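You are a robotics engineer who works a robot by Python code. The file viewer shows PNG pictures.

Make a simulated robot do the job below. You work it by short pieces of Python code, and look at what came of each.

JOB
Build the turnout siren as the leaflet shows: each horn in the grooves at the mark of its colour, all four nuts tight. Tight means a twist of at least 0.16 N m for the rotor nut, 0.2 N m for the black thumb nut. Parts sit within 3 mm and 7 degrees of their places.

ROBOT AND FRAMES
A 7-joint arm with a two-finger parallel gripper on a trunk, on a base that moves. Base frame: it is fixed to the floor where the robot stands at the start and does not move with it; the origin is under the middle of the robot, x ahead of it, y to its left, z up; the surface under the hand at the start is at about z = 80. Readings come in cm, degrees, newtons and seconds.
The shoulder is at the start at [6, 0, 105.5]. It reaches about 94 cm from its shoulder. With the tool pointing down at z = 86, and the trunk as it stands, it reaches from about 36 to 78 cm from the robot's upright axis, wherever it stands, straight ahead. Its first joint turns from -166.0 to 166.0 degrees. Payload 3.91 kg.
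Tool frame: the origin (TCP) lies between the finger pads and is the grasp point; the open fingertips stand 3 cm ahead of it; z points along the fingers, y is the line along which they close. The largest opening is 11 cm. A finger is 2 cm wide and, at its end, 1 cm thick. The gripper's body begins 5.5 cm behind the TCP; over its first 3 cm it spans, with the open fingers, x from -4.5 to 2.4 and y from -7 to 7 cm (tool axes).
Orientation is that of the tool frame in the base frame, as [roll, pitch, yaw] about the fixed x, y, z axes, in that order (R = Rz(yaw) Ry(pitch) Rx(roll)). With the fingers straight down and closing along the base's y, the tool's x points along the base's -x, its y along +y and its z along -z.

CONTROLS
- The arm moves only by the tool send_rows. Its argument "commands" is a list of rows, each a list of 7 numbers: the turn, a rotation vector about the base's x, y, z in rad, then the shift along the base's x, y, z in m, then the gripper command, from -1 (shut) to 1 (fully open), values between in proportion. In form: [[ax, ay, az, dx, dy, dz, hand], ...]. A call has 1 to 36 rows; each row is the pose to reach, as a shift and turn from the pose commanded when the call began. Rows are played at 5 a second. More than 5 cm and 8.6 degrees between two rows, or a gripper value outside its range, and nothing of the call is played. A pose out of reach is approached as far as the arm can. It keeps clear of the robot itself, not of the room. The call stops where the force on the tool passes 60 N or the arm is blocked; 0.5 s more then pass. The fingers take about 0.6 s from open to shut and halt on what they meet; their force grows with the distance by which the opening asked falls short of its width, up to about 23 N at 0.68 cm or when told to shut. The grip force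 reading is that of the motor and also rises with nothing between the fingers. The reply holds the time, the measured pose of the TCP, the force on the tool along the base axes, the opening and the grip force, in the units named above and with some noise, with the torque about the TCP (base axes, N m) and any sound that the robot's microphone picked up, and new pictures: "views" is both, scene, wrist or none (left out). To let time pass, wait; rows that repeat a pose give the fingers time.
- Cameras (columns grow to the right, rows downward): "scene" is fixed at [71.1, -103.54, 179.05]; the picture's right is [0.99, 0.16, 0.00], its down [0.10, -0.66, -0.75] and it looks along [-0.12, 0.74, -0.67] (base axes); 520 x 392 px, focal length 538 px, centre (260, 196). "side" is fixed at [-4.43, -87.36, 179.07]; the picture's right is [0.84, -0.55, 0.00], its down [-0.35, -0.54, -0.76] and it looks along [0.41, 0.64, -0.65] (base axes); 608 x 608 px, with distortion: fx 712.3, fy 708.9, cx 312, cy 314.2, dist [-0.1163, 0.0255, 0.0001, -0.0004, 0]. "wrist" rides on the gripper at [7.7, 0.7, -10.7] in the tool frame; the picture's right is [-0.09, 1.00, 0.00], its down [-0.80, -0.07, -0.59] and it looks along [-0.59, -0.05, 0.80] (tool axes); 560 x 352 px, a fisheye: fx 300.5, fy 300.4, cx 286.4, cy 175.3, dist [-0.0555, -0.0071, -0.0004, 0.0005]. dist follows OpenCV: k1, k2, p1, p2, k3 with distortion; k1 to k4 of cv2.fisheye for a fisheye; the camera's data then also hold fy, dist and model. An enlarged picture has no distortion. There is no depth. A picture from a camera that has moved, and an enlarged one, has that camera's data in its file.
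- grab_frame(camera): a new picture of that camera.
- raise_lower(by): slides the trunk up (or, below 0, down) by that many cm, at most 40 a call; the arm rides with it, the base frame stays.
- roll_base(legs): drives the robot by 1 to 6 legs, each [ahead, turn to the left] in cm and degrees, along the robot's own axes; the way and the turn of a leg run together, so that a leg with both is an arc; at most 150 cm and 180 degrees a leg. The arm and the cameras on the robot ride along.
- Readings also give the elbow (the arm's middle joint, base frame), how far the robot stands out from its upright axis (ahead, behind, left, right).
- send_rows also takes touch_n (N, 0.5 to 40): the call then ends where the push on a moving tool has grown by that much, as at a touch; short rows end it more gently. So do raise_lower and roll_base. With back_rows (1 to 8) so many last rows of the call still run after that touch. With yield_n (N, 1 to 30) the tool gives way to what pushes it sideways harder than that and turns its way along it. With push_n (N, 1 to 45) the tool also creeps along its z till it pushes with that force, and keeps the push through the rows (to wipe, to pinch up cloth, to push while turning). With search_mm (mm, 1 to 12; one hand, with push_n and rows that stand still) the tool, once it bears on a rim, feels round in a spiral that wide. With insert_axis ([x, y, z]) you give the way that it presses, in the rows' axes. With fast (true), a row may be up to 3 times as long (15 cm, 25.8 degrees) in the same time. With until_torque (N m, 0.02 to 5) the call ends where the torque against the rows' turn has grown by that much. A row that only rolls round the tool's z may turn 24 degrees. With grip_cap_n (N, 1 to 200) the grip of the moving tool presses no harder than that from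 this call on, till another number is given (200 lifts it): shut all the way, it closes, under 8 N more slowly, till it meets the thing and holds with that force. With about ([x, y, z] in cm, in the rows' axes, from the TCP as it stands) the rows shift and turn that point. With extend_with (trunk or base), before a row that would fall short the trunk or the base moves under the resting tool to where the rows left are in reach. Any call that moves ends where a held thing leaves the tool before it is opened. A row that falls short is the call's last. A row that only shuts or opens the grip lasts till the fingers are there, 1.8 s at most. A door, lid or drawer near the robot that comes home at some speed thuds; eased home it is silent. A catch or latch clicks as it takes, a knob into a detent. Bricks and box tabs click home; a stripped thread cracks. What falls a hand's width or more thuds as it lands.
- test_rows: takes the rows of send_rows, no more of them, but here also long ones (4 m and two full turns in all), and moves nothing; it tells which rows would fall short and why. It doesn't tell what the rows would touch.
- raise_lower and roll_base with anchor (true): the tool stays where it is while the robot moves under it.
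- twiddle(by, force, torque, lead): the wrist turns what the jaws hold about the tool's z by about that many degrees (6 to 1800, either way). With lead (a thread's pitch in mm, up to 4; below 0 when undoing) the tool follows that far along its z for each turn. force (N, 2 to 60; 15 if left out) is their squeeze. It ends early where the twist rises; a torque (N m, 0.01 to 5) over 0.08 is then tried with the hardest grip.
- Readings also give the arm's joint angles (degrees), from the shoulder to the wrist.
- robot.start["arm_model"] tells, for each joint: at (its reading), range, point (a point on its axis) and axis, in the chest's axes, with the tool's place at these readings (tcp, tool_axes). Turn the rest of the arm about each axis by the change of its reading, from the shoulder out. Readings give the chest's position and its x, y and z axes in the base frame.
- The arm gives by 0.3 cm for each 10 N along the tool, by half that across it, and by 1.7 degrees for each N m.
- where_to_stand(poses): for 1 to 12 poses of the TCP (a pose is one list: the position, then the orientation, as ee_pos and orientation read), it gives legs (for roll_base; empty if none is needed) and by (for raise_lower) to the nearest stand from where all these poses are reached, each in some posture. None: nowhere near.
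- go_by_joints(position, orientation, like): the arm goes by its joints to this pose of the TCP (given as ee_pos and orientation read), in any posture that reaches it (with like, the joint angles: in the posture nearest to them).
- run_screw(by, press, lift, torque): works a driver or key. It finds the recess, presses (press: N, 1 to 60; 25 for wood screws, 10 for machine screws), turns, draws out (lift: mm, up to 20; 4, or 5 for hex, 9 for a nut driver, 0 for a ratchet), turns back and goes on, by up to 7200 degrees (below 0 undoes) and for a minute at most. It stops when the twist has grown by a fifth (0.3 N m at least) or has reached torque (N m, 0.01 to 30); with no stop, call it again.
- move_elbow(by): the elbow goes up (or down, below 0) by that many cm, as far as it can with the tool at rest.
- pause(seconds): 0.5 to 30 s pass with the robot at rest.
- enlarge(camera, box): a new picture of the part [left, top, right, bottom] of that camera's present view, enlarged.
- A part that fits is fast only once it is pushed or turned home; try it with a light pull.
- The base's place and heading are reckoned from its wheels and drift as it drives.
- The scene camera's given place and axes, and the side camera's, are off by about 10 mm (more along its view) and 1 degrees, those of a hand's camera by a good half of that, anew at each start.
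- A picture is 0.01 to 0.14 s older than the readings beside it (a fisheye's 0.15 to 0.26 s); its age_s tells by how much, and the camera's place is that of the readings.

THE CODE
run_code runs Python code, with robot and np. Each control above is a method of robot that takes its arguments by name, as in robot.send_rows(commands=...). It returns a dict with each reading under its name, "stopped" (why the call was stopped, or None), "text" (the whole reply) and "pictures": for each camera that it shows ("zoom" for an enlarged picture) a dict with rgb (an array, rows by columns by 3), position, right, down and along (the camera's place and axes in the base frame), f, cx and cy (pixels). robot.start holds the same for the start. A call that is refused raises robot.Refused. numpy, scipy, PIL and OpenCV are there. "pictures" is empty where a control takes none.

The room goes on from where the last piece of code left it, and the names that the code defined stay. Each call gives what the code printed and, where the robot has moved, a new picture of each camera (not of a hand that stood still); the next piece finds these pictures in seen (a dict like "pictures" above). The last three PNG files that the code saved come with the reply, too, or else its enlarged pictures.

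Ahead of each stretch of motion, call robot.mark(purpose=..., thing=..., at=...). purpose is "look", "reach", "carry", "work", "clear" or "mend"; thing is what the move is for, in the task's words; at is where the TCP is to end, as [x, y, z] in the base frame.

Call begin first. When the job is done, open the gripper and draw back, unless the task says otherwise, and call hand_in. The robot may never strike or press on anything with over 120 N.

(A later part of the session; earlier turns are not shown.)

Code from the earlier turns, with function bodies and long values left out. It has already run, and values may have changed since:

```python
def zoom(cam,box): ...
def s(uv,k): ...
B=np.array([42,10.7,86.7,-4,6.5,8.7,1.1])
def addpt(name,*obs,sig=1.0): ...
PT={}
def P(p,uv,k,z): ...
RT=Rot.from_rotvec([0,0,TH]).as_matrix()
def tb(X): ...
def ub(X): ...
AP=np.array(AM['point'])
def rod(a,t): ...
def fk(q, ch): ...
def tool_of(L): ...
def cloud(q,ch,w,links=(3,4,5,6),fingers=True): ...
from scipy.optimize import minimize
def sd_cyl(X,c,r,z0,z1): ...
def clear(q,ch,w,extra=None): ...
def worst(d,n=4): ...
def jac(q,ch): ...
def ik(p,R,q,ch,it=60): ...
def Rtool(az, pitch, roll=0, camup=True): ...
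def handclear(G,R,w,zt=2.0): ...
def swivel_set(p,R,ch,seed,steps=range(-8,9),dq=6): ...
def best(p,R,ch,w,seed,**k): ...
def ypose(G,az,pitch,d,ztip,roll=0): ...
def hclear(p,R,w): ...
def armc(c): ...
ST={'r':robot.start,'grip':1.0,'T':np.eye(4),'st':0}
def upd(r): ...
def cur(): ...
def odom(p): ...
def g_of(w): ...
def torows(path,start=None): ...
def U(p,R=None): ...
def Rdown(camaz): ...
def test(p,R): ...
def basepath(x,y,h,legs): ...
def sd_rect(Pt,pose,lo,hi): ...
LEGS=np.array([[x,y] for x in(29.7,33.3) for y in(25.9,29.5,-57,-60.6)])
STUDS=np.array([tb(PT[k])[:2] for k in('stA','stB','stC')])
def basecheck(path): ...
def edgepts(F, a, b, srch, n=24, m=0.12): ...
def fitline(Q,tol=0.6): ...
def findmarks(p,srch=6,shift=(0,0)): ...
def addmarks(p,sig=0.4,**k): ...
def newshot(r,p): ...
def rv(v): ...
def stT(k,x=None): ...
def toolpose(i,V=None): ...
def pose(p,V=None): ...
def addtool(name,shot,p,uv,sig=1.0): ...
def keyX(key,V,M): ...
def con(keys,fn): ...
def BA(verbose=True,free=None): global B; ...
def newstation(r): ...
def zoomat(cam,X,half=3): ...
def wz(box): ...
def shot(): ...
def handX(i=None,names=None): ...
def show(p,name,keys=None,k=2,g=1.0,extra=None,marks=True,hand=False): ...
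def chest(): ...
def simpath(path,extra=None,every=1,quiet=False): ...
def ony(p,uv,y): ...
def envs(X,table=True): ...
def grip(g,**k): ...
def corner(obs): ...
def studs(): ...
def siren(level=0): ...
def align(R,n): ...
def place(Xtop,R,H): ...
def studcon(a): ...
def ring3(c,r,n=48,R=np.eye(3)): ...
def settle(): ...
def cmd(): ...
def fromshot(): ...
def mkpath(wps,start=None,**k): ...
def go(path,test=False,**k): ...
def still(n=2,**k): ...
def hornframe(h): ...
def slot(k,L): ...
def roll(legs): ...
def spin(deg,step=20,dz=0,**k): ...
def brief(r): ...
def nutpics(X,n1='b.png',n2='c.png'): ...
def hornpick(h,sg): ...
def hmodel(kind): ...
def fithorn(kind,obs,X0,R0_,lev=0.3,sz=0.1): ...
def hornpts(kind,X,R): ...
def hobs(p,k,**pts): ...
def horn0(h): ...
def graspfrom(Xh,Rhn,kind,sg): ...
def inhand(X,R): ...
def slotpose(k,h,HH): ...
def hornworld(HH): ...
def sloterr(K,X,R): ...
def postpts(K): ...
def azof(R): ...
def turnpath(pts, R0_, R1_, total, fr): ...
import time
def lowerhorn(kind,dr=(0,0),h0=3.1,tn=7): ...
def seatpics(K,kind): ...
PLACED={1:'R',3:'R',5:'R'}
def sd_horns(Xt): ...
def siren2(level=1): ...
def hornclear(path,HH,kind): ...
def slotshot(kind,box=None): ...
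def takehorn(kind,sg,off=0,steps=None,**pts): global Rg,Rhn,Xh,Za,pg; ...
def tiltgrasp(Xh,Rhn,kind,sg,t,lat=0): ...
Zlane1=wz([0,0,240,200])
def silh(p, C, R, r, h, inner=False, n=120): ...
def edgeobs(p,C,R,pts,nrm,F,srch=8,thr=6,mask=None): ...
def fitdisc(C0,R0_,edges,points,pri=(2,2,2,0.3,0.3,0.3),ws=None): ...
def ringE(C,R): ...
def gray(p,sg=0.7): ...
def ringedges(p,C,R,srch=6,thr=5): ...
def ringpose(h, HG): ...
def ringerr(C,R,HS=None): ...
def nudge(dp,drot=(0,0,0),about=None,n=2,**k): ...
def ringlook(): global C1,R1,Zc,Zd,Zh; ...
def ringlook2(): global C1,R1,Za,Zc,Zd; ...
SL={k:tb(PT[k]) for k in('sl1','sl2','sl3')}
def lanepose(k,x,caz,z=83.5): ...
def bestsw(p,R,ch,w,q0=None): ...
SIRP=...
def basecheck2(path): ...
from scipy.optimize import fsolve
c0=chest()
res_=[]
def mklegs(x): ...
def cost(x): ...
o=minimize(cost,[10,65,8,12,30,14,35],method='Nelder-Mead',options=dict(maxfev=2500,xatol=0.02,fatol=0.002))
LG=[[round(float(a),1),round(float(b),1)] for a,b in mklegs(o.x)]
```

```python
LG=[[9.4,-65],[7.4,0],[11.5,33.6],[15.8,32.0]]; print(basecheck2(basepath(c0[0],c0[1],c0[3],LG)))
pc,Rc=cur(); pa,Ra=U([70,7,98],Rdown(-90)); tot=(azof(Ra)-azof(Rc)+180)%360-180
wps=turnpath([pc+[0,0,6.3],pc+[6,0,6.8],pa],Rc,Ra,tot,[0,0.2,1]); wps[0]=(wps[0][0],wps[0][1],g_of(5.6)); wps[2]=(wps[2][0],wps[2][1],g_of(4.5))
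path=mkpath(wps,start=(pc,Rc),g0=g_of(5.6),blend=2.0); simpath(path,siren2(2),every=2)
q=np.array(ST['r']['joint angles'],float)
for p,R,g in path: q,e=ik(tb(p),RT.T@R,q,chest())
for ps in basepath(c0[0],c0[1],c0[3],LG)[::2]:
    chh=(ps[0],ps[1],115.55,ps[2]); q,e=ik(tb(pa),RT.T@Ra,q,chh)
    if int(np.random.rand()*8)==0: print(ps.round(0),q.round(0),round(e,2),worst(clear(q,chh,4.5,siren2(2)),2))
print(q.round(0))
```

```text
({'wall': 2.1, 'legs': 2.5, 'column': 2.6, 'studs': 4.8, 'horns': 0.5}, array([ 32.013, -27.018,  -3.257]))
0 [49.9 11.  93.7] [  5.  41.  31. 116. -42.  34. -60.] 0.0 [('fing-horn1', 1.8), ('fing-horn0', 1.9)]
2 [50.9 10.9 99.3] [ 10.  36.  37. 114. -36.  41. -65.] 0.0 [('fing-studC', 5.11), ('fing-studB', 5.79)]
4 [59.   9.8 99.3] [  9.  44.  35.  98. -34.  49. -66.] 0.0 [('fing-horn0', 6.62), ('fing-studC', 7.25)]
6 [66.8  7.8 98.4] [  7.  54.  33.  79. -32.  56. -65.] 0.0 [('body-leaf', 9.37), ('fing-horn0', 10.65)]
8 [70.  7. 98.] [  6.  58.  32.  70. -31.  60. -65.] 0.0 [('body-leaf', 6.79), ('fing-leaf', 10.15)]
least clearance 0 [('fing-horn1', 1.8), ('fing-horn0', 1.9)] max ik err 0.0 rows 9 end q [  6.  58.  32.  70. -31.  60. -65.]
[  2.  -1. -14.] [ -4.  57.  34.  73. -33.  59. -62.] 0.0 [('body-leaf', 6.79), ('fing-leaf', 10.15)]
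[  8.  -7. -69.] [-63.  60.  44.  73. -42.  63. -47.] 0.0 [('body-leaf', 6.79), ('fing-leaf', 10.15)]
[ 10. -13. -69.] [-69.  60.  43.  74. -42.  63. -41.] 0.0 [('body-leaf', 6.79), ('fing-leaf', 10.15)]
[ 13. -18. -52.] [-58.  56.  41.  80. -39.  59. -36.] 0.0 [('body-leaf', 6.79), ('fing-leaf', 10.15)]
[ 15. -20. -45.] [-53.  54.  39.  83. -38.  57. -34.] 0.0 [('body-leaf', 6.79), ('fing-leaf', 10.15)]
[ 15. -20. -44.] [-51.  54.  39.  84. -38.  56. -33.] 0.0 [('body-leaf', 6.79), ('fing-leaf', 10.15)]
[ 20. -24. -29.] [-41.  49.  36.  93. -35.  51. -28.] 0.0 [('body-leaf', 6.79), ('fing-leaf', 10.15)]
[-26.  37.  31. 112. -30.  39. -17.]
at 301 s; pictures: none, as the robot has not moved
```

```python
robot.mark(purpose='clear',thing='black ring',at=[float(v) for v in pc+[0,0,6.3]])
grip(g_of(5.6))
robot.mark(purpose='reach',thing='grey sleeve',at=[float(v) for v in ub([82,-19.3,84])])
path=mkpath(wps,blend=2.0); r=go(path)
def roll(legs,**k):
    r=upd(robot.roll_base(legs=legs,**k)); newstation(r); ST['cmd']=None; print('t',r['time'],r['stopped'],r['robot x, y, heading'],tb(cur()[0]),chest()); brief(r); return r
r=roll(LG,anchor=True)
```

```text
t 302.0 None open 5.65 0.1 F [-0.2, -0.8, 0.4] [49.868 11.021 92.942] []
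t 304.6 | tcp(table) [70.149  6.912 98.239] err [ 0.155 -0.077  0.239] [0.29 0.13 0.05] | F [0.2, -0.2, -0.1] open 4.53 0.0 | q [5.5, 57.7, 31.1, 69.7, -29.8, 60.4, -65.8] 0.9
t 325.9 None [33.05, -26.77, -4.4] [70.645  5.645 98.139] (np.float64(30.64153838735502), np.float64(-29.03046921751286), np.float64(115.48216992080387), np.float64(-7.957141696312644))
['time: 325.9', 'orientation: [-180.0, 0.3, -87.4]', 'wrist_force: [0.7, -0.4, -0.6]', 'wrist_torque: [0.04, 0.01, 0.0]', 'opening: 4.53', 'finger_force: 0.1', 'joint angles: [-29.9, 39.6, 31.7, 107.8, -30.5, 40.8, -17.4]']
at 326 s; pictures: scene, wrist, side
```

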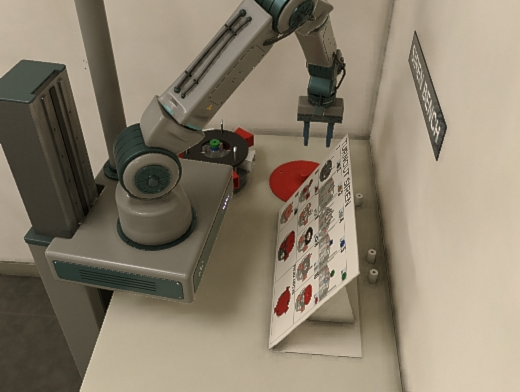

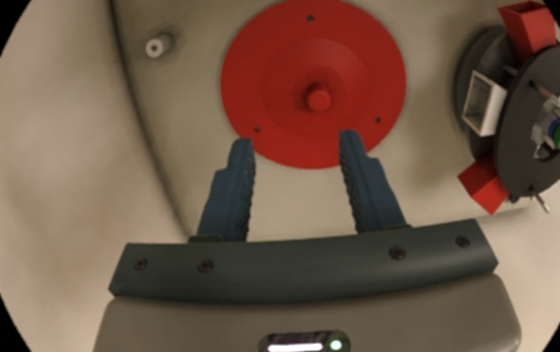

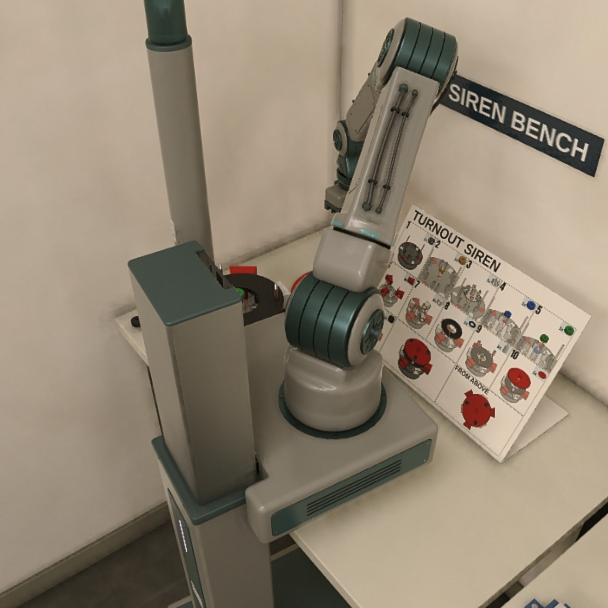

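```python
time.sleep(0.3); shot()
Za=wz([130,0,420,180]); show(Za,'a.png',keys=['lh1','lh2','lh3','knob','sl3'],k=2,marks=False)
Zd=zoomat('scene',handX(),10); show(Zd,'c.png',keys=[],k=2,g=1.3,marks=False,hand=True)
Zb=wz([440,0,560,220]); show(Zb,'b.png',keys=['stA','stB','stC'],k=2,g=1.3,marks=False)
```

```text
at 326 s; pictures: a.png, c.png, b.png
```

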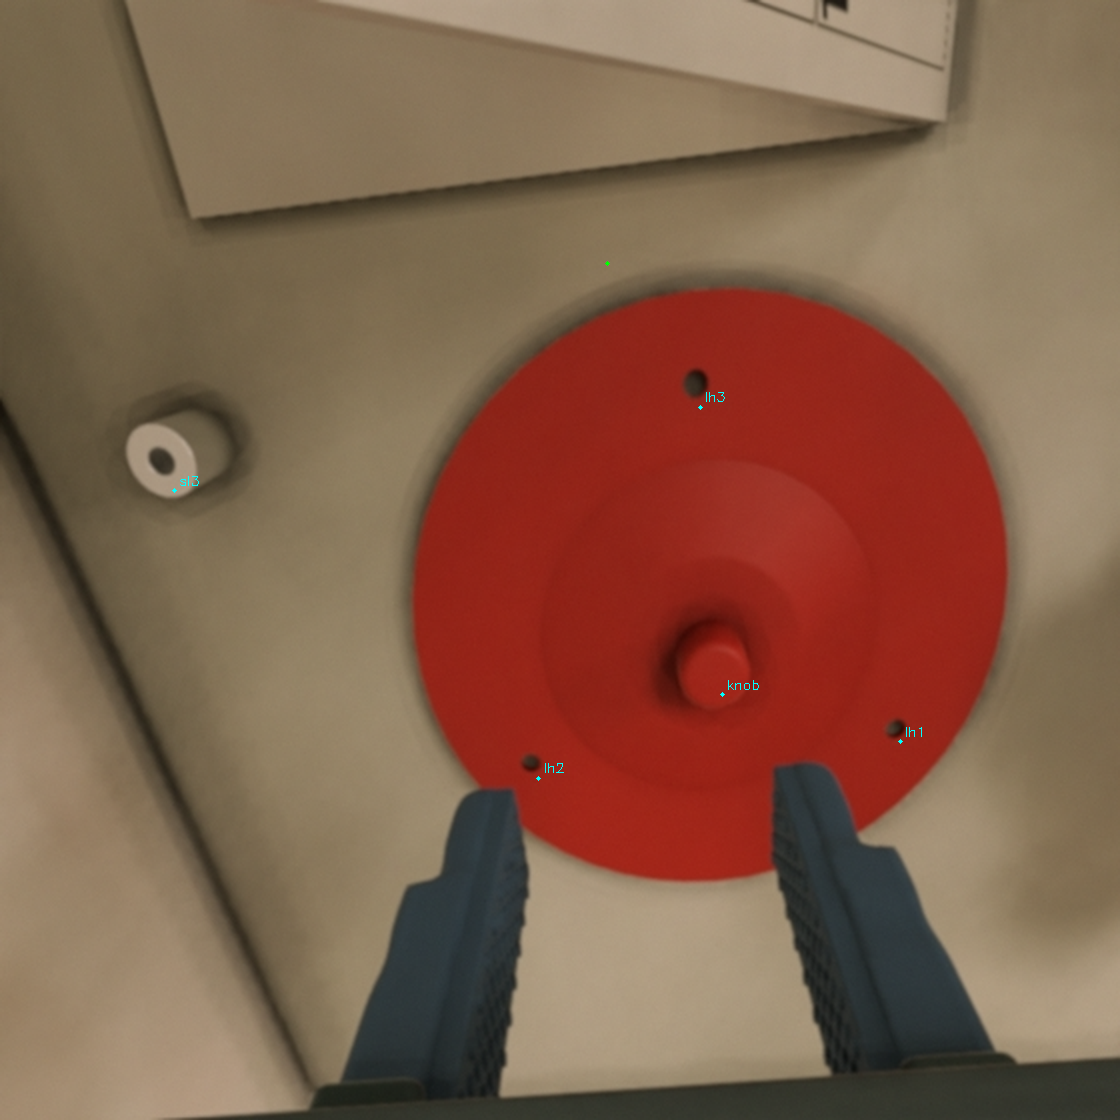

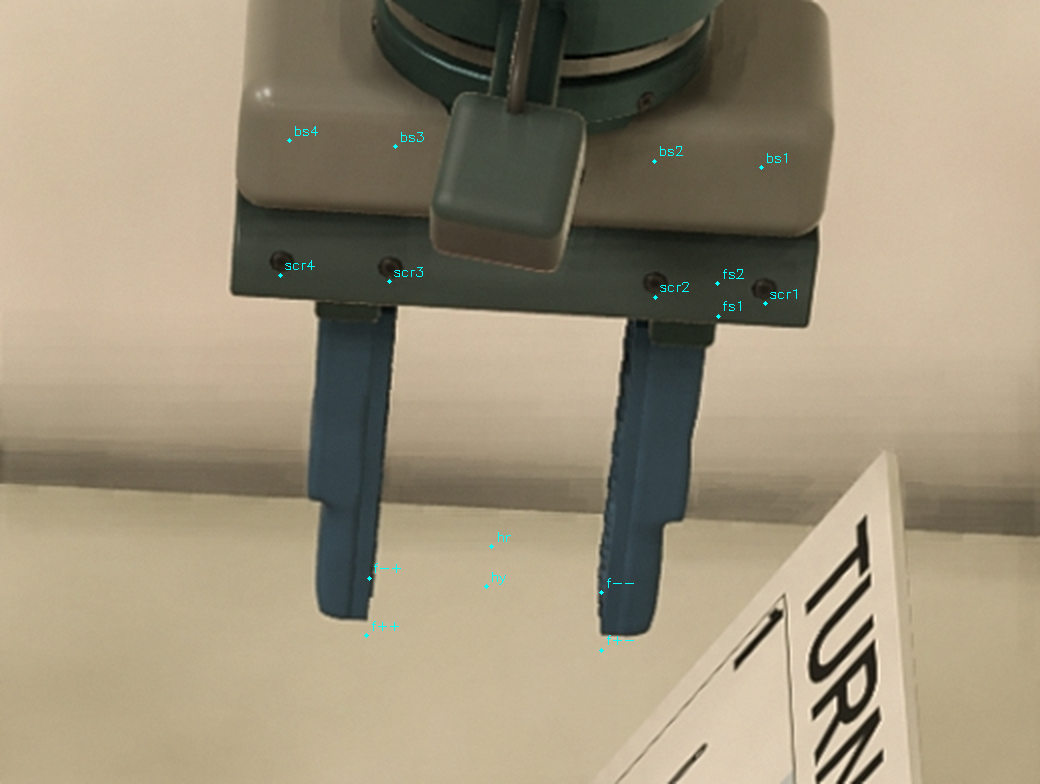

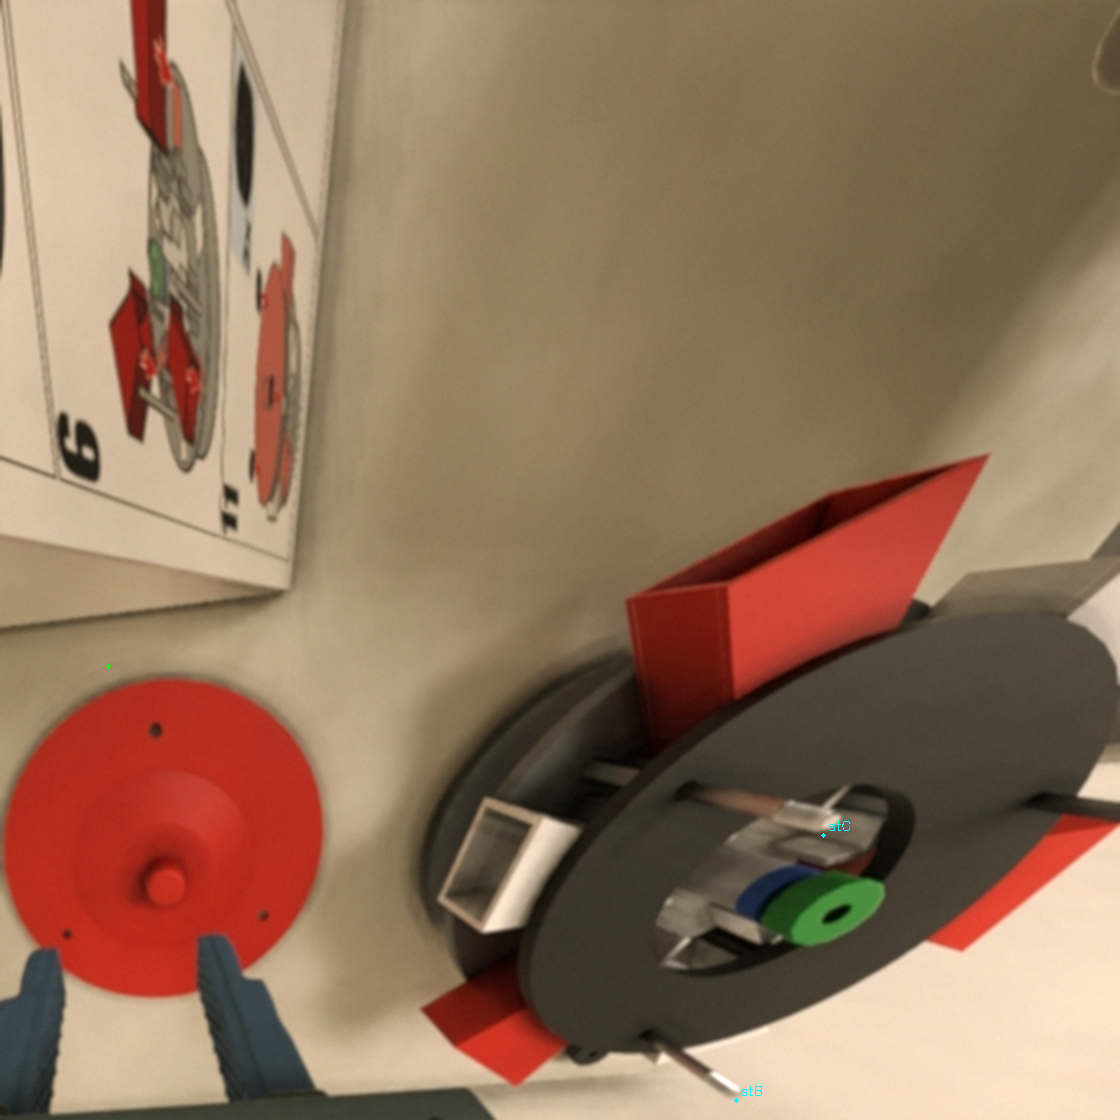

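```python
for n,uv in dict(lh1=(895,728.5),lh2=(530.5,763),lh3=(695.5,382),sl3=(161.5,460.5)).items(): addpt(n,(Za,s(uv,2)),sig=0.6)
addpt('knob',(Za,s((713,676),2)),sig=1.5)
addpt('stC',(Zb,s((833,819),2)),sig=1.5); addpt('stB',(Zb,s((737,1092),2)),sig=1.5)
for n,uv in dict(scr4=(281,261),scr3=(390,267),scr2=(655,282),scr1=(764,288)).items(): addtool(n,ST['shot'],Zd,s(uv,2),0.6)
addpt('sl1',(Zlane1,s((193,909),2)),sig=1.0); addpt('sl3',(Zlane1,s((879,937),2)),sig=0.6)
PT['footL']=ub([81,-4.4,80.18]); addpt('footL',(Za,s((192,218),2)),(Zlane1,s((724,822),2)))
BA(True); print(chest(),tb(cur()[0])); 
for k in('sl1','sl2','sl3','footL','foot','knob','lh1','lh2','lh3'): print(k,tb(PT[k]))
print([tb(P(Za,uv,2,80)).round(2) for uv in((5,405),(140,722),(300,1065))])
```

```text
rms 0.39
B [42.843 11.554 86.188 -3.064  6.796  9.404  1.304] [0.074 0.075 0.042 0.092 0.007 0.01  0.002]
('cam', 'wrist') [0.734 0.027 0.173] [-0.594 -0.303 -0.712] +- [0.04 0.04 0.04] [0.01 0.02 0.03]
('cam', 'side') [ 0.081 -0.084 -0.035] [ 0.445 -0.469  0.105] +- [0.02 0.07 0.06] [0.18 0.08 0.14]
('cam', 'scene') [-0.133  0.881 -0.08 ] [ 0.086 -0.073  0.872] +- [0.03 0.07 0.07] [0.19 0.08 0.15]
('st', 1) [ 0.004 -0.002  0.971] [ 0.378 -0.053 -0.005] +- [0.03 0.03 0.11] [0.11 0.13 0.03]
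('st', 2) [ 0.011 -0.002  0.364] [-0.187 -0.494  0.008] +- [0.03 0.03 0.09] [0.09 0.12 0.03]
('st', 3) [-0.006  0.008  0.5  ] [-0.219 -0.48  -0.009] +- [0.03 0.03 0.1 ] [0.1  0.12 0.03]
('st', 4) [0.002 0.007 0.522] [-0.199 -0.463 -0.002] +- [0.03 0.03 0.11] [0.09 0.13 0.03]
('shot', 64) [0.054 0.16  0.005] [ 0.001  0.    -0.057] +- [0.09 0.07 0.12] [0.1  0.1  0.05]
('st', 5) [-0.     0.013  1.14 ] [ 0.358  0.086 -0.005] +- [0.03 0.03 0.17] [0.17 0.17 0.03]
(np.float64(30.978881182559263), np.float64(-28.811907911624996), np.float64(115.48498144484715), np.float64(-7.3715955446184145)) [70.624  6.27  98.136]
sl1 [ 84.712 -19.358  82.965]
sl2 [ 84.586 -25.595  82.961]
sl3 [82.986  0.759 82.961]
footL [81.12  -4.34  80.339]
foot [ 80.78  -46.405  80.22 ]
knob [68.326  8.333 83.283]
lh1 [61.76  12.147 80.34 ]
lh2 [74.926 12.096 80.349]
lh3 [68.318  0.703 80.336]
[array([88.31, -0.79, 80.  ]), array([88.62,  9.18, 80.  ]), array([88.51, 26.94, 80.  ])]
at 326 s; pictures: none, as the robot has not moved
```

```python
SL={k:tb(PT[k]) for k in('sl1','sl2','sl3')}
def swivel(q,ch,deg):
    p,R=tool_of(fk(q,ch)); q=np.array(q,float); n=int(abs(deg))+1
    for i in range(n):
        _,_,J=jac(q,ch); v=np.linalg.svd(J)[2][-1]; v=v/v[2]*deg/n; q,e=ik(p,R,q+v,ch)
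    return q
def elbowz(q,ch): L=fk(q,ch); return (L[3][0]@AP[3]+L[3][1]).round(1)
def laneR(t): return rod([0,1,0],np.radians(t))@Rdown(-90)   # wrist leans toward the wall
def lanepath(k,x=81.9,t=3,z=84.0,w=8.2):
    y=SL[k][1]; R=laneR(t)
    return [U([78.5,6,95],R)+(g_of(4.5),),U([x-0.3,0,92],R)+(g_of(4.5),),U([x-0.3,y,92],R)+(g_of(4.5),),U([x,y,87.5],R)+(g_of(w),),U([x,y,z],R)+(g_of(w),)]
def simq(path,q,ch,extra=None,pr=0):
    out=[]
    for i,(p,R,g) in enumerate(path):
        q,e=ik(tb(p),RT.T@R,q,ch); c=clear(q,ch,(g+1)*5.5,extra); out.append(c)
        if pr and(i%pr==0 or i==len(path)-1): print(i,tb(p).round(1),q.round(0),worst(c,3))
    m={k:min(c[k] for c in out) for k in out[0]}; return q,worst(m,4)
q0=np.array(ST['r']['joint angles'],float); ch=chest(); print(ST['r']['elbow'],elbowz(q0,ch),(laneR(3)@[0,0,-1]))
for d in(0,-15,-25,-32,-40):
    q=swivel(q0,ch,d); print(d,q.round(0),elbowz(q,ch))
    for k in('sl1','sl2'):
        qe,w=simq(mkpath(lanepath(k),blend=2.5),q,ch); print('    ',k,qe.round(0),w)
```

```text
[61.96, -13.49, 142.6] [ 60.8 -17.5 142.7] [0.052 0.    0.999]
0 [-30.  40.  32. 108. -30.  41. -17.] [ 60.8 -17.5 142.7]
     sl1 [ -2.  54.  22. 109. -41.  28. -44.] [('fore-wall', 0.39), ('fore-leaf', 0.68), ('fing-wall', 0.75), ('body-wall', 0.8)]
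     sl2 [  5.  53.  22. 111. -42.  27. -50.] [('fore-wall', 0.5), ('fore-leaf', 0.72), ('fing-wall', 0.75), ('body-wall', 0.8)]
-15 [-41.  36.  17. 108. -16.  38. -29.] [ 57.5 -14.5 143.9]
     sl1 [-10.  52.  12. 109. -22.  24. -59.] [('fore-wall', 0.74), ('fing-wall', 0.75), ('body-wall', 0.8), ('fing-gusL', 0.92)]
     sl2 [ -3.  52.  12. 111. -24.  23. -65.] [('fing-wall', 0.75), ('fore-wall', 0.76), ('body-wall', 0.8), ('fing-gusL', 0.91)]
-25 [-49.  36.   7. 108.  -6.  37. -37.] [ 55.5 -12.6 144.2]
     sl1 [-15.  52.   6. 109. -10.  22. -69.] [('fing-wall', 0.75), ('body-wall', 0.8), ('fing-gusL', 0.92), ('fore-wall', 0.95)]
     sl2 [ -8.  51.   5. 111. -11.  21. -75.] [('fing-wall', 0.75), ('body-wall', 0.8), ('fing-gusL', 0.91), ('body-leaf', 0.93)]
-32 [-54.  35.  -0. 108.   1.  36. -43.] [ 54.1 -11.3 144.3]
     sl1 [-19.  51.   1. 109.  -1.  22. -77.] [('fing-wall', 0.75), ('body-wall', 0.8), ('fing-gusL', 0.92), ('body-leaf', 0.96)]
     sl2 [-11.  51.   1. 111.  -2.  21. -83.] [('fing-wall', 0.75), ('body-wall', 0.8), ('fing-gusL', 0.91), ('body-leaf', 0.93)]
-40 [-61.  36.  -8. 108.   8.  37. -50.] [ 52.5  -9.8 144.2]
     sl1 [-23.  51.  -4. 109.   9.  22. -85.] [('fing-wall', 0.75), ('body-wall', 0.8), ('fing-gusL', 0.92), ('body-leaf', 0.96)]
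     sl2 [-15.  51.  -3. 111.   8.  21. -92.] [('fing-wall', 0.75), ('body-wall', 0.8), ('fing-gusL', 0.91), ('body-leaf', 0.93)]
at 326 s; pictures: none, as the robot has not moved
```

```python
qt=swivel(q0,ch,-32)
R=laneR(3)
for xt in(80.6,81.0,81.4):
  for zt in(88,89,90,91,92):
    w=3.2; path=[U([xt,y,zt],R)+(g_of(w),) for y in np.arange(4,-26,-1.0)]
    q,e=ik(tb(path[0][0]),R,qt,ch); print(xt,zt,simq(path,q,ch)[1])
```

```text
80.6 88 [('body-gusL', -0.23), ('fing-gusL', -0.13), ('fore-leaf', 0.85), ('j7-leaf', 0.89)]
80.6 89 [('body-gusL', -0.22), ('fing-gusL', -0.13), ('j7-leaf', 0.53), ('fore-leaf', 1.4)]
80.6 90 [('fing-gusL', 0.01), ('body-gusL', 0.06), ('j7-leaf', 0.51), ('fore-wall', 1.91)]
80.6 91 [('fing-gusL', 0.29), ('body-gusL', 0.34), ('j7-leaf', 0.5), ('body-leaf', 1.46)]
80.6 92 [('j7-leaf', 0.51), ('fing-gusL', 0.57), ('body-gusL', 0.62), ('body-leaf', 0.96)]
81.0 88 [('fing-gusL', -0.13), ('body-gusL', -0.11), ('fore-leaf', 1.09), ('j7-leaf', 1.24)]
81.0 89 [('fing-gusL', 0.12), ('body-gusL', 0.17), ('j7-leaf', 0.93), ('fore-wall', 1.52)]
81.0 90 [('fing-gusL', 0.4), ('body-gusL', 0.45), ('j7-leaf', 0.9), ('fore-wall', 1.52)]
81.0 91 [('fing-gusL', 0.67), ('body-gusL', 0.72), ('j7-leaf', 0.87), ('fore-wall', 1.52)]
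81.0 92 [('j7-leaf', 0.85), ('fing-gusL', 0.95), ('body-gusL', 1.0), ('body-leaf', 1.3)]
81.4 88 [('fing-gusL', 0.22), ('body-gusL', 0.27), ('fore-wall', 1.12), ('body-wall', 1.3)]
81.4 89 [('fing-gusL', 0.5), ('body-gusL', 0.55), ('fore-wall', 1.12), ('body-wall', 1.3)]
81.4 90 [('fing-gusL', 0.78), ('body-gusL', 0.83), ('fore-wall', 1.12), ('j7-leaf', 1.29)]
81.4 91 [('fing-gusL', 1.06), ('body-gusL', 1.11), ('fore-wall', 1.12), ('j7-leaf', 1.26)]
81.4 92 [('fore-wall', 1.12), ('j7-leaf', 1.24), ('body-wall', 1.3), ('fing-gusL', 1.34)]
at 326 s; pictures: none, as the robot has not moved
```

```python
best=[]
for t in(0,1,2,3):
  for xt in np.arange(81.3,82.31,0.2):
    for zt in(91.5,92.5,93.5):
        R=laneR(t); path=[U([xt,y,zt],R)+(g_of(3.2),) for y in np.arange(0,-26,-1.5)]
        q,e=ik(tb(path[0][0]),R,qt,ch); w=simq(path,q,ch)[1]; best.append((w[0][1],t,round(xt,1),zt,w))
for b_ in sorted(best,key=lambda b:-b[0])[:6]: print(b_)
r=upd(robot.move_elbow(by=3)); brief(r); print(r['elbow']); ST['cmd']=None
```

```text
(1.17, 2, np.float64(81.7), 91.5, [('body-wall', 1.17), ('j7-leaf', 1.24), ('fore-wall', 1.27), ('body-gusL', 1.41)])
(1.17, 2, np.float64(81.7), 92.5, [('body-wall', 1.17), ('j7-leaf', 1.2), ('fore-wall', 1.27), ('body-leaf', 1.55)])
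(1.13, 3, np.float64(81.5), 91.5, [('fore-wall', 1.13), ('body-wall', 1.2), ('fing-gusL', 1.29), ('j7-leaf', 1.3)])
(1.13, 3, np.float64(81.5), 92.5, [('fore-wall', 1.13), ('body-wall', 1.2), ('j7-leaf', 1.25), ('body-leaf', 1.48)])
(1.1, 1, np.float64(81.9), 91.5, [('body-wall', 1.1), ('j7-leaf', 1.2), ('fore-wall', 1.42), ('body-gusL', 1.48)])
(1.1, 1, np.float64(81.9), 92.5, [('body-wall', 1.1), ('j7-leaf', 1.17), ('fore-wall', 1.42), ('body-leaf', 1.61)])
['time: 327.1', 'orientation: [-180.0, 0.3, -87.4]', 'wrist_force: [-0.5, 0.1, -0.3]', 'wrist_torque: [0.0, 0.05, 0.02]', 'opening: 4.53', 'finger_force: 0.1', 'joint angles: [-48.5, 35.6, 7.2, 107.9, -6.6, 36.6, -36.9]']
[56.43, -8.79, 144.48]
at 327 s; pictures: scene, wrist, side
```

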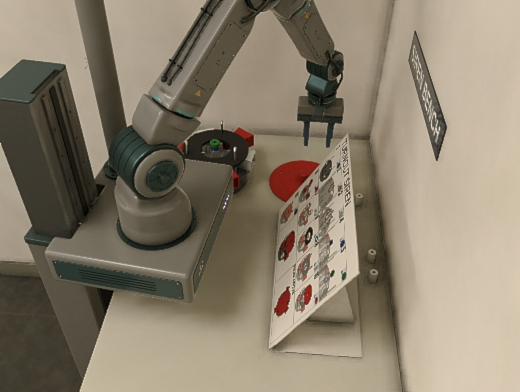

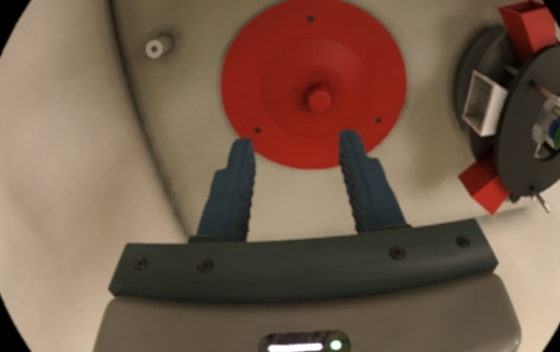

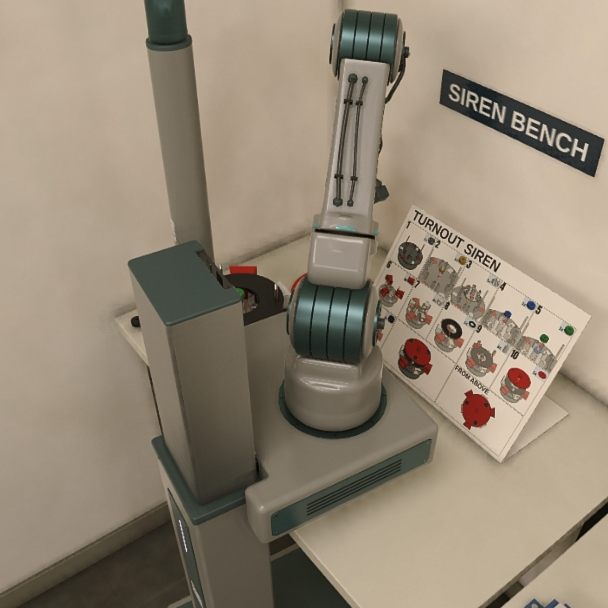

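```python
TL=2.5; RL=laneR(TL); q0=np.array(ST['r']['joint angles'],float); ch=chest()
wps=[U([77,8.2,96.5],laneR(1))+(None,),U([80.6,6,93],RL)+(None,),U([81.2,2.5,92],RL)+(g_of(3.2),)]
path=mkpath(wps,v=3,blend=2.5); q,w=simq(path,q0,ch,pr=1); print(w)
if w[0][1]>1.2:
    r=go(path); settle()
    Za=wz([60,0,460,250]); 
    def laneE():
        wl=[[88.62,y,80] for y in np.arange(-30,20,2.)]; lt=[[76.56,y,106.5] for y in np.arange(-46,-4.3,2.)]
        gs=[[79.85-0.289*(z-80.18),-12.55,z] for z in np.arange(80.18,102,1.5)]
        return ub(np.array(wl+lt+gs))
    def front(p,X): o,R=pose(p); return X[(X-o)@R[:,2]>0.5]
    show(Za,'a.png',keys=['sl1','sl2','sl3','footL'],k=2,marks=False,extra=front(Za,laneE()))
    q=np.array(ST['r']['joint angles'],float); CL=ub(np.vstack(cloud(q,chest(),3.2)[2:5]))
    Zd=zoom('scene',[310,40,420,220]); show(Zd,'c.png',keys=[],k=2,marks=False,hand=True,extra=np.vstack([laneE(),CL[::3]]))
```

```text
0 [71.2  6.4 98. ] [-48.  36.   7. 107.  -7.  37. -37.] [('body-leaf', 5.66), ('fing-leaf', 9.5), ('j7-leaf', 9.53)]
1 [72.8  6.9 97.6] [-47.  38.   7. 103.  -7.  39. -39.] [('body-leaf', 4.37), ('j7-leaf', 9.0), ('body-gusL', 9.96)]
2 [75.4  7.7 96.9] [-46.  42.   8.  98.  -7.  41. -41.] [('body-leaf', 3.1), ('body-wall', 7.6), ('fore-wall', 7.65)]
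3 [77.8  7.7 95.7] [-44.  45.   8.  93.  -7.  43. -43.] [('body-leaf', 2.5), ('fore-wall', 5.13), ('body-wall', 5.2)]
4 [79.6  6.6 93.9] [-42.  48.   8.  91.  -7.  43. -45.] [('body-leaf', 1.34), ('fore-wall', 3.0), ('body-wall', 3.22)]
5 [80.8  4.7 92.6] [-39.  49.   8.  91.  -7.  42. -48.] [('fore-wall', 1.71), ('body-wall', 1.97), ('body-leaf', 2.54)]
6 [81.1  3.  92.2] [-38.  49.   8.  93.  -7.  40. -49.] [('fore-wall', 1.45), ('body-wall', 1.68), ('j7-wall', 2.53)]
7 [81.2  2.5 92. ] [-37.  49.   8.  94.  -7.  40. -49.] [('fore-wall', 1.37), ('body-wall', 1.59), ('j7-wall', 2.44)]
[('body-leaf', 1.34), ('fore-wall', 1.37), ('body-wall', 1.59), ('j7-wall', 2.44)]
t 329.0 | tcp(table) [81.194  2.483 92.004] err [-0.004 -0.017  0.004] [-0.09 -0.09 -0.16] | F [0.1, -0.1, 0.1] open 3.23 0.1 | q [-37.8, 48.7, 7.2, 93.9, -6.4, 39.8, -49.5] 0.9
at 330 s; pictures: scene, wrist, side, a.png, c.png
```

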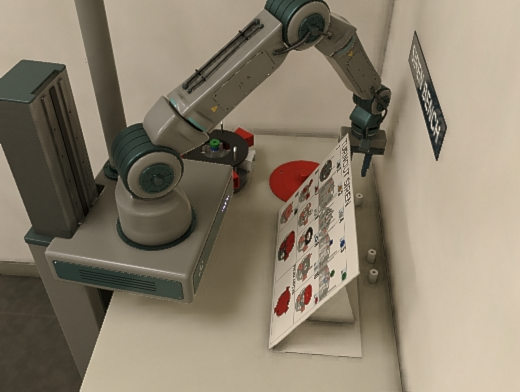

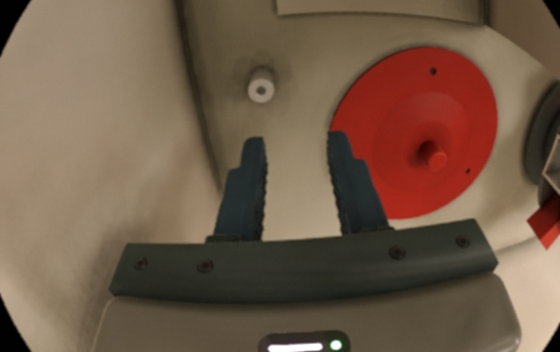

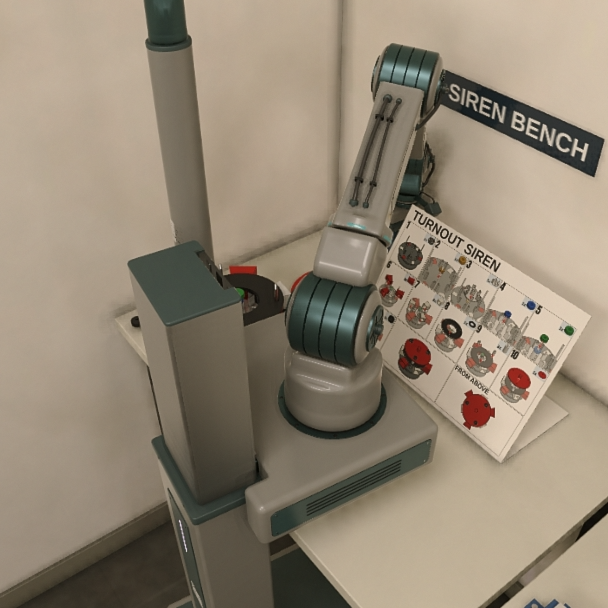

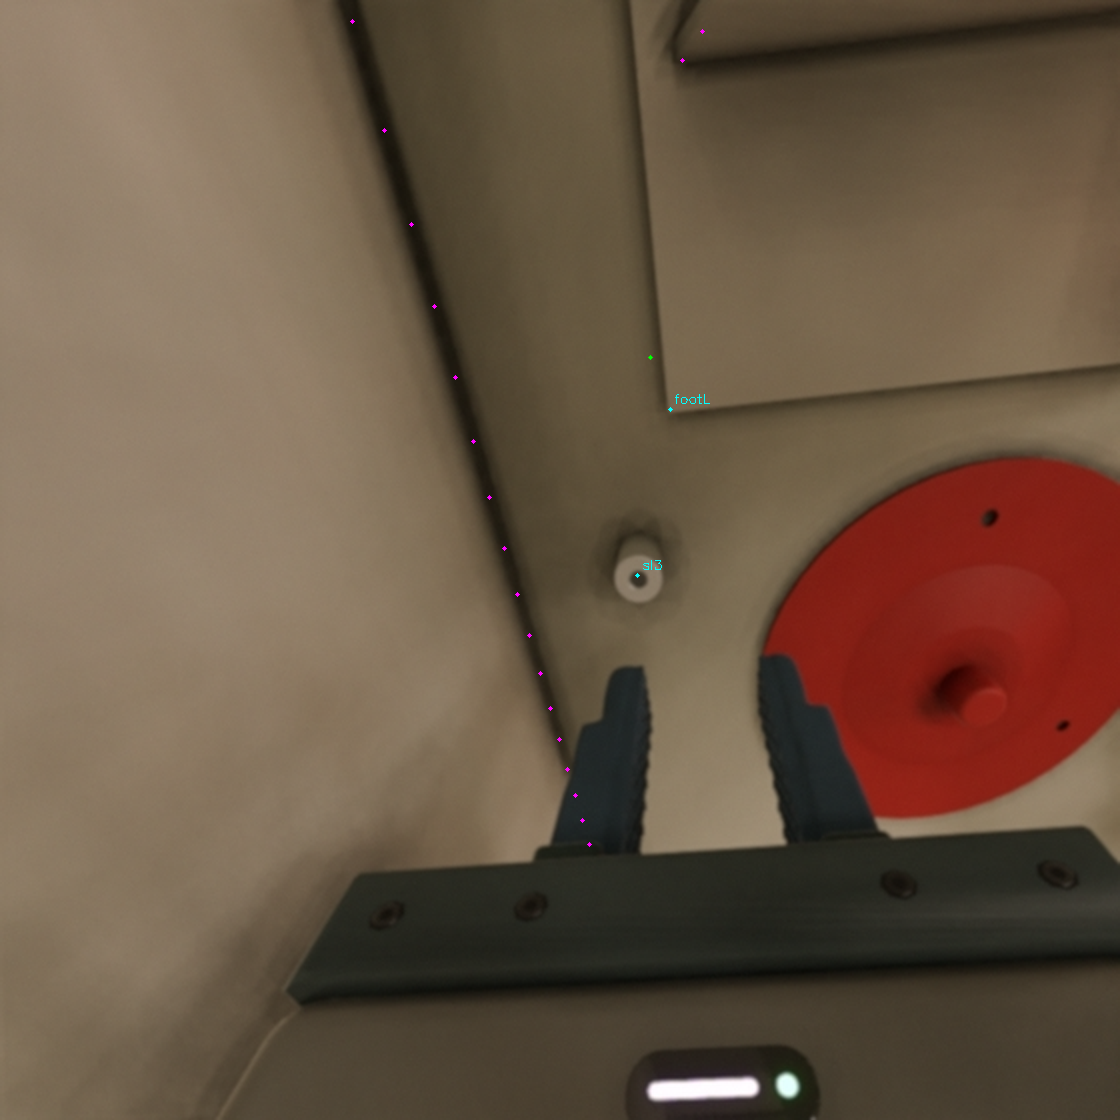

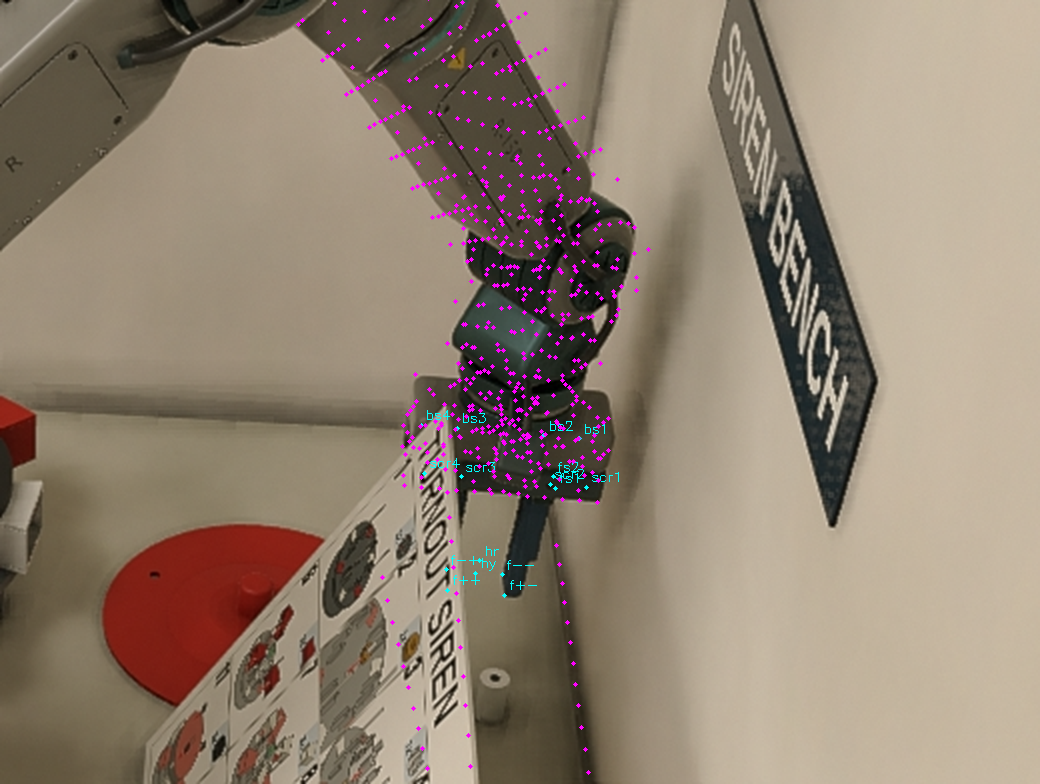

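```python
addpt('sl3',(Za,s((638.5,578.5),2)),sig=0.6); addpt('footL',(Za,s((669,411),2))); addpt('lh3',(Za,s((989.5,517.5),2)),sig=0.6); addpt('lh1',(Za,s((1063,726),2)),sig=0.8)
BA(False); fromshot(); print(tb(cmd()[0]))
SL={k:tb(PT[k]) for k in('sl1','sl2','sl3')}; y=SL['sl1'][1]
wps=[U([81.6,-3,91.9],RL)+(g_of(3.2),),U([81.6,-15.5,91.9],RL)+(g_of(3.2),),U([81.7,y,91.2],RL)+(g_of(6),),U([81.9,y,87.2],RL)+(g_of(8.3),)]
path=mkpath(wps,v=2,blend=1.5); q0=np.array(ST['r']['joint angles'],float); q,w=simq(path,q0,chest(),pr=2); print(w)
robot.mark(purpose='reach',thing='grey sleeve',at=[float(v) for v in ub([81.95,y,84])])
if w[0][1]>0.65:
    r=go(path,touch_n=5); settle()
    Za=wz([130,40,370,240]); show(Za,'a.png',keys=['sl1','sl2'],k=2,g=1.5,marks=False,extra=front(Za,laneE()),hand=True)
    q=np.array(ST['r']['joint angles'],float); CL=ub(np.vstack(cloud(q,chest(),8.3)[2:5]))
    Zd=zoom('scene',[320,110,420,290]); show(Zd,'c.png',keys=['sl1','sl2'],k=2,g=1.3,marks=False,hand=False,extra=laneE())
```

```text
[81.189  2.352 91.976]
0 [81.2  2.  92. ] [-37.  49.   7.  94.  -7.  40. -50.] [('fore-wall', 1.42), ('body-wall', 1.59), ('j7-wall', 2.47)]
2 [81.4 -1.  91.9] [-34.  47.   7.  98.  -7.  38. -53.] [('fore-wall', 1.22), ('body-wall', 1.35), ('body-leaf', 2.01)]
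4 [81.6 -4.8 91.9] [-30.  45.   7. 102.  -7.  36. -56.] [('fore-wall', 1.14), ('body-wall', 1.19), ('j7-leaf', 1.2)]
6 [81.6 -8.6 91.9] [-26.  44.   7. 105.  -8.  34. -59.] [('body-wall', 1.19), ('j7-leaf', 1.2), ('fore-wall', 1.27)]
8 [ 81.6 -12.4  91.9] [-22.  42.   8. 109.  -8.  32. -63.] [('body-wall', 1.19), ('j7-leaf', 1.27), ('fore-wall', 1.41)]
10 [ 81.6 -16.2  91.8] [-18.  42.   8. 111.  -9.  30. -66.] [('body-wall', 1.17), ('j7-leaf', 1.36), ('fore-wall', 1.56)]
12 [ 81.7 -19.3  90.6] [-14.  43.   7. 112.  -9.  28. -69.] [('body-wall', 1.06), ('fore-wall', 1.58), ('j7-leaf', 1.61)]
14 [ 81.9 -19.4  87.6] [-15.  47.   6. 111. -10.  25. -69.] [('fing-wall', 0.87), ('body-wall', 0.91), ('fore-wall', 1.4)]
15 [ 81.9 -19.4  87.2] [-15.  47.   6. 111. -10.  25. -69.] [('fing-wall', 0.74), ('body-wall', 0.89), ('fore-wall', 1.38)]
[('fing-wall', 0.74), ('body-wall', 0.89), ('fore-wall', 1.12), ('j7-leaf', 1.17)]
t 340.5 | tcp(table) [ 82.028 -19.311  87.118] err [ 0.125  0.05  -0.082] [0.5  0.05 0.29] | F [-0.4, -0.4, -0.2] open 8.33 0.2 | q [-14.7, 47.2, 6.7, 111.0, -9.5, 24.6, -69.7] 0.9
at 341 s; pictures: scene, wrist, side, a.png, c.png
```

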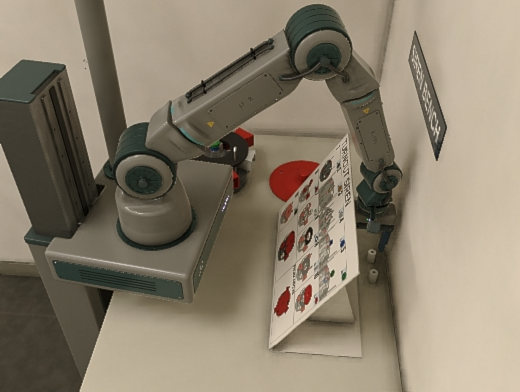

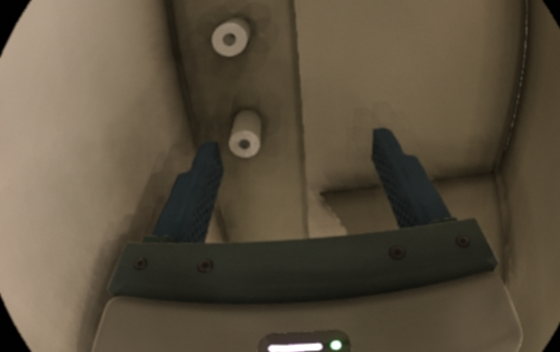

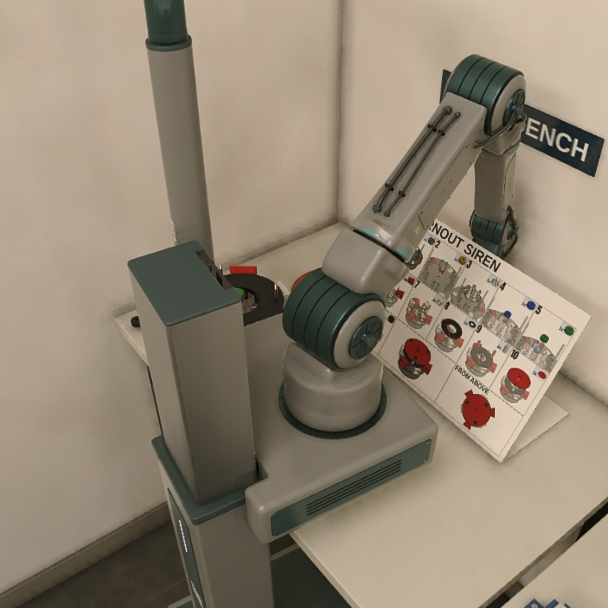

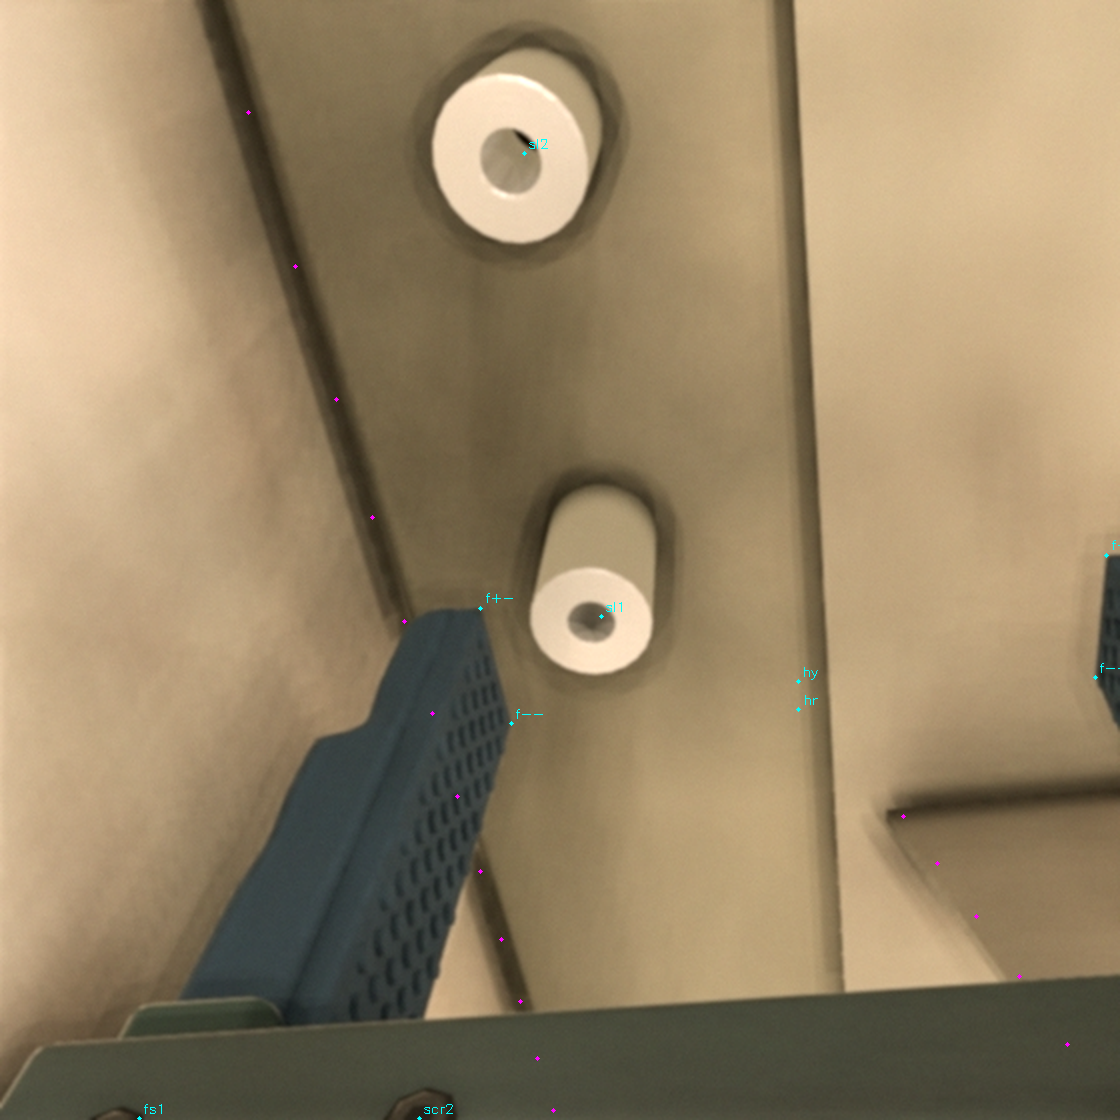

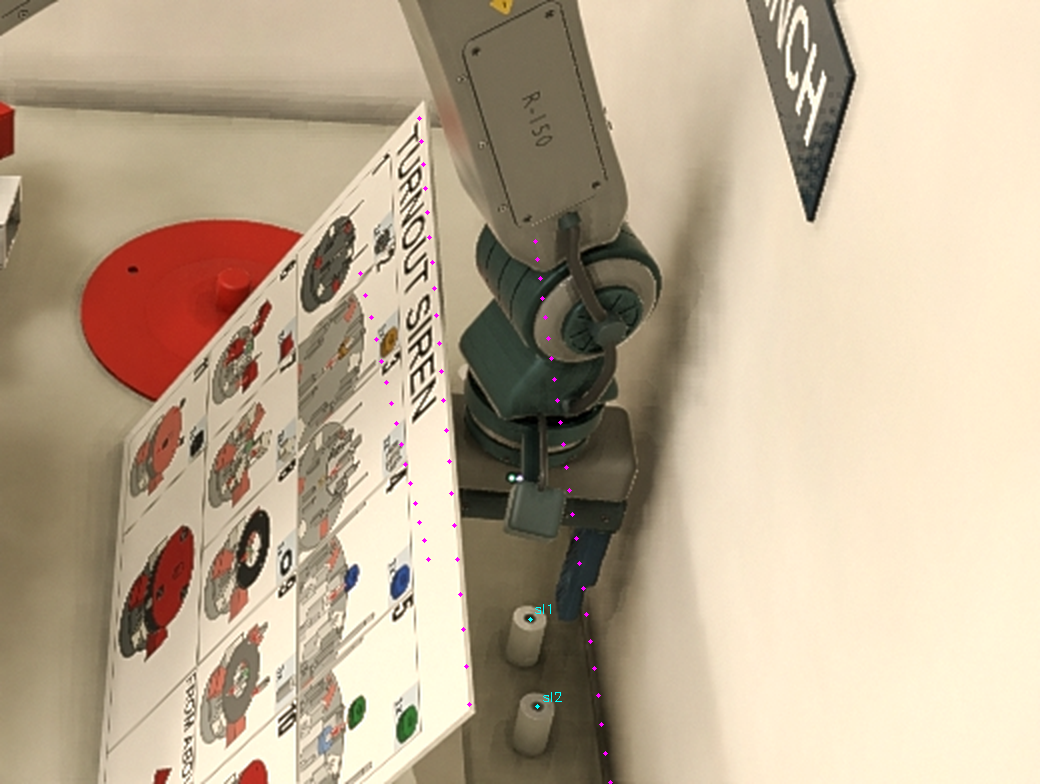

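```python
addpt('sl1',(Za,s((591.5,621.5),2)),sig=0.5); addpt('sl2',(Za,s((510.5,161),2)),sig=0.5); BA(False)
tp,tR=fromshot(); SL={k:tb(PT[k]) for k in('sl1','sl2','sl3')}; print(tb(tp),SL, 'sleeve in tool',tR.T@(PT['sl1']-tp),tR.T@(P(Za,(591.5,621.5),2,82.96)-tp))
sx=tb(P(Za,(591.5,621.5),2,82.96))
tgt=np.array([sx[0]+0.915+0.36+0.13-8.33/2,sx[1],84.0]); print(tgt)
path=mkpath([U(tgt+[0,0,2.4],RL)+(None,),U(tgt,RL)+(None,)],v=0.55,blend=0.3)
q,w=simq(path,np.array(ST['r']['joint angles'],float),chest()); print(w)
r=go(path,touch_n=4); shot()
Za=wz([130,40,370,240]); show(Za,'a.png',keys=['sl1','sl2'],k=1,g=1.5,marks=False)
Zd=zoom('scene',[320,110,420,290]); show(Zd,'c.png',keys=[],k=2,g=1.3,marks=False)
```

```text
[ 81.895 -19.373  87.143] {'sl1': array([ 84.713, -19.342,  82.967]), 'sl2': array([ 84.595, -25.578,  82.963]), 'sl3': array([82.983,  0.755, 82.963])} sleeve in tool [ 0.018 -2.994  4.052] [ 0.014 -2.994  4.059]
[ 81.953 -19.338  84.   ]
[('fing-wall', 0.69), ('body-wall', 0.84), ('fore-leaf', 1.08), ('fore-wall', 1.33)]
t 343.1 | tcp(table) [ 82.066 -19.122  84.076] err [0.096 0.223 0.076] [-0.1   0.01 -0.19] | F [0.8, -0.8, -0.6] open 8.33 0.2 | q [-15.9, 51.5, 5.4, 109.5, -10.2, 21.9, -68.4] 0.9
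at 343 s; pictures: scene, wrist, side, a.png, c.png
```

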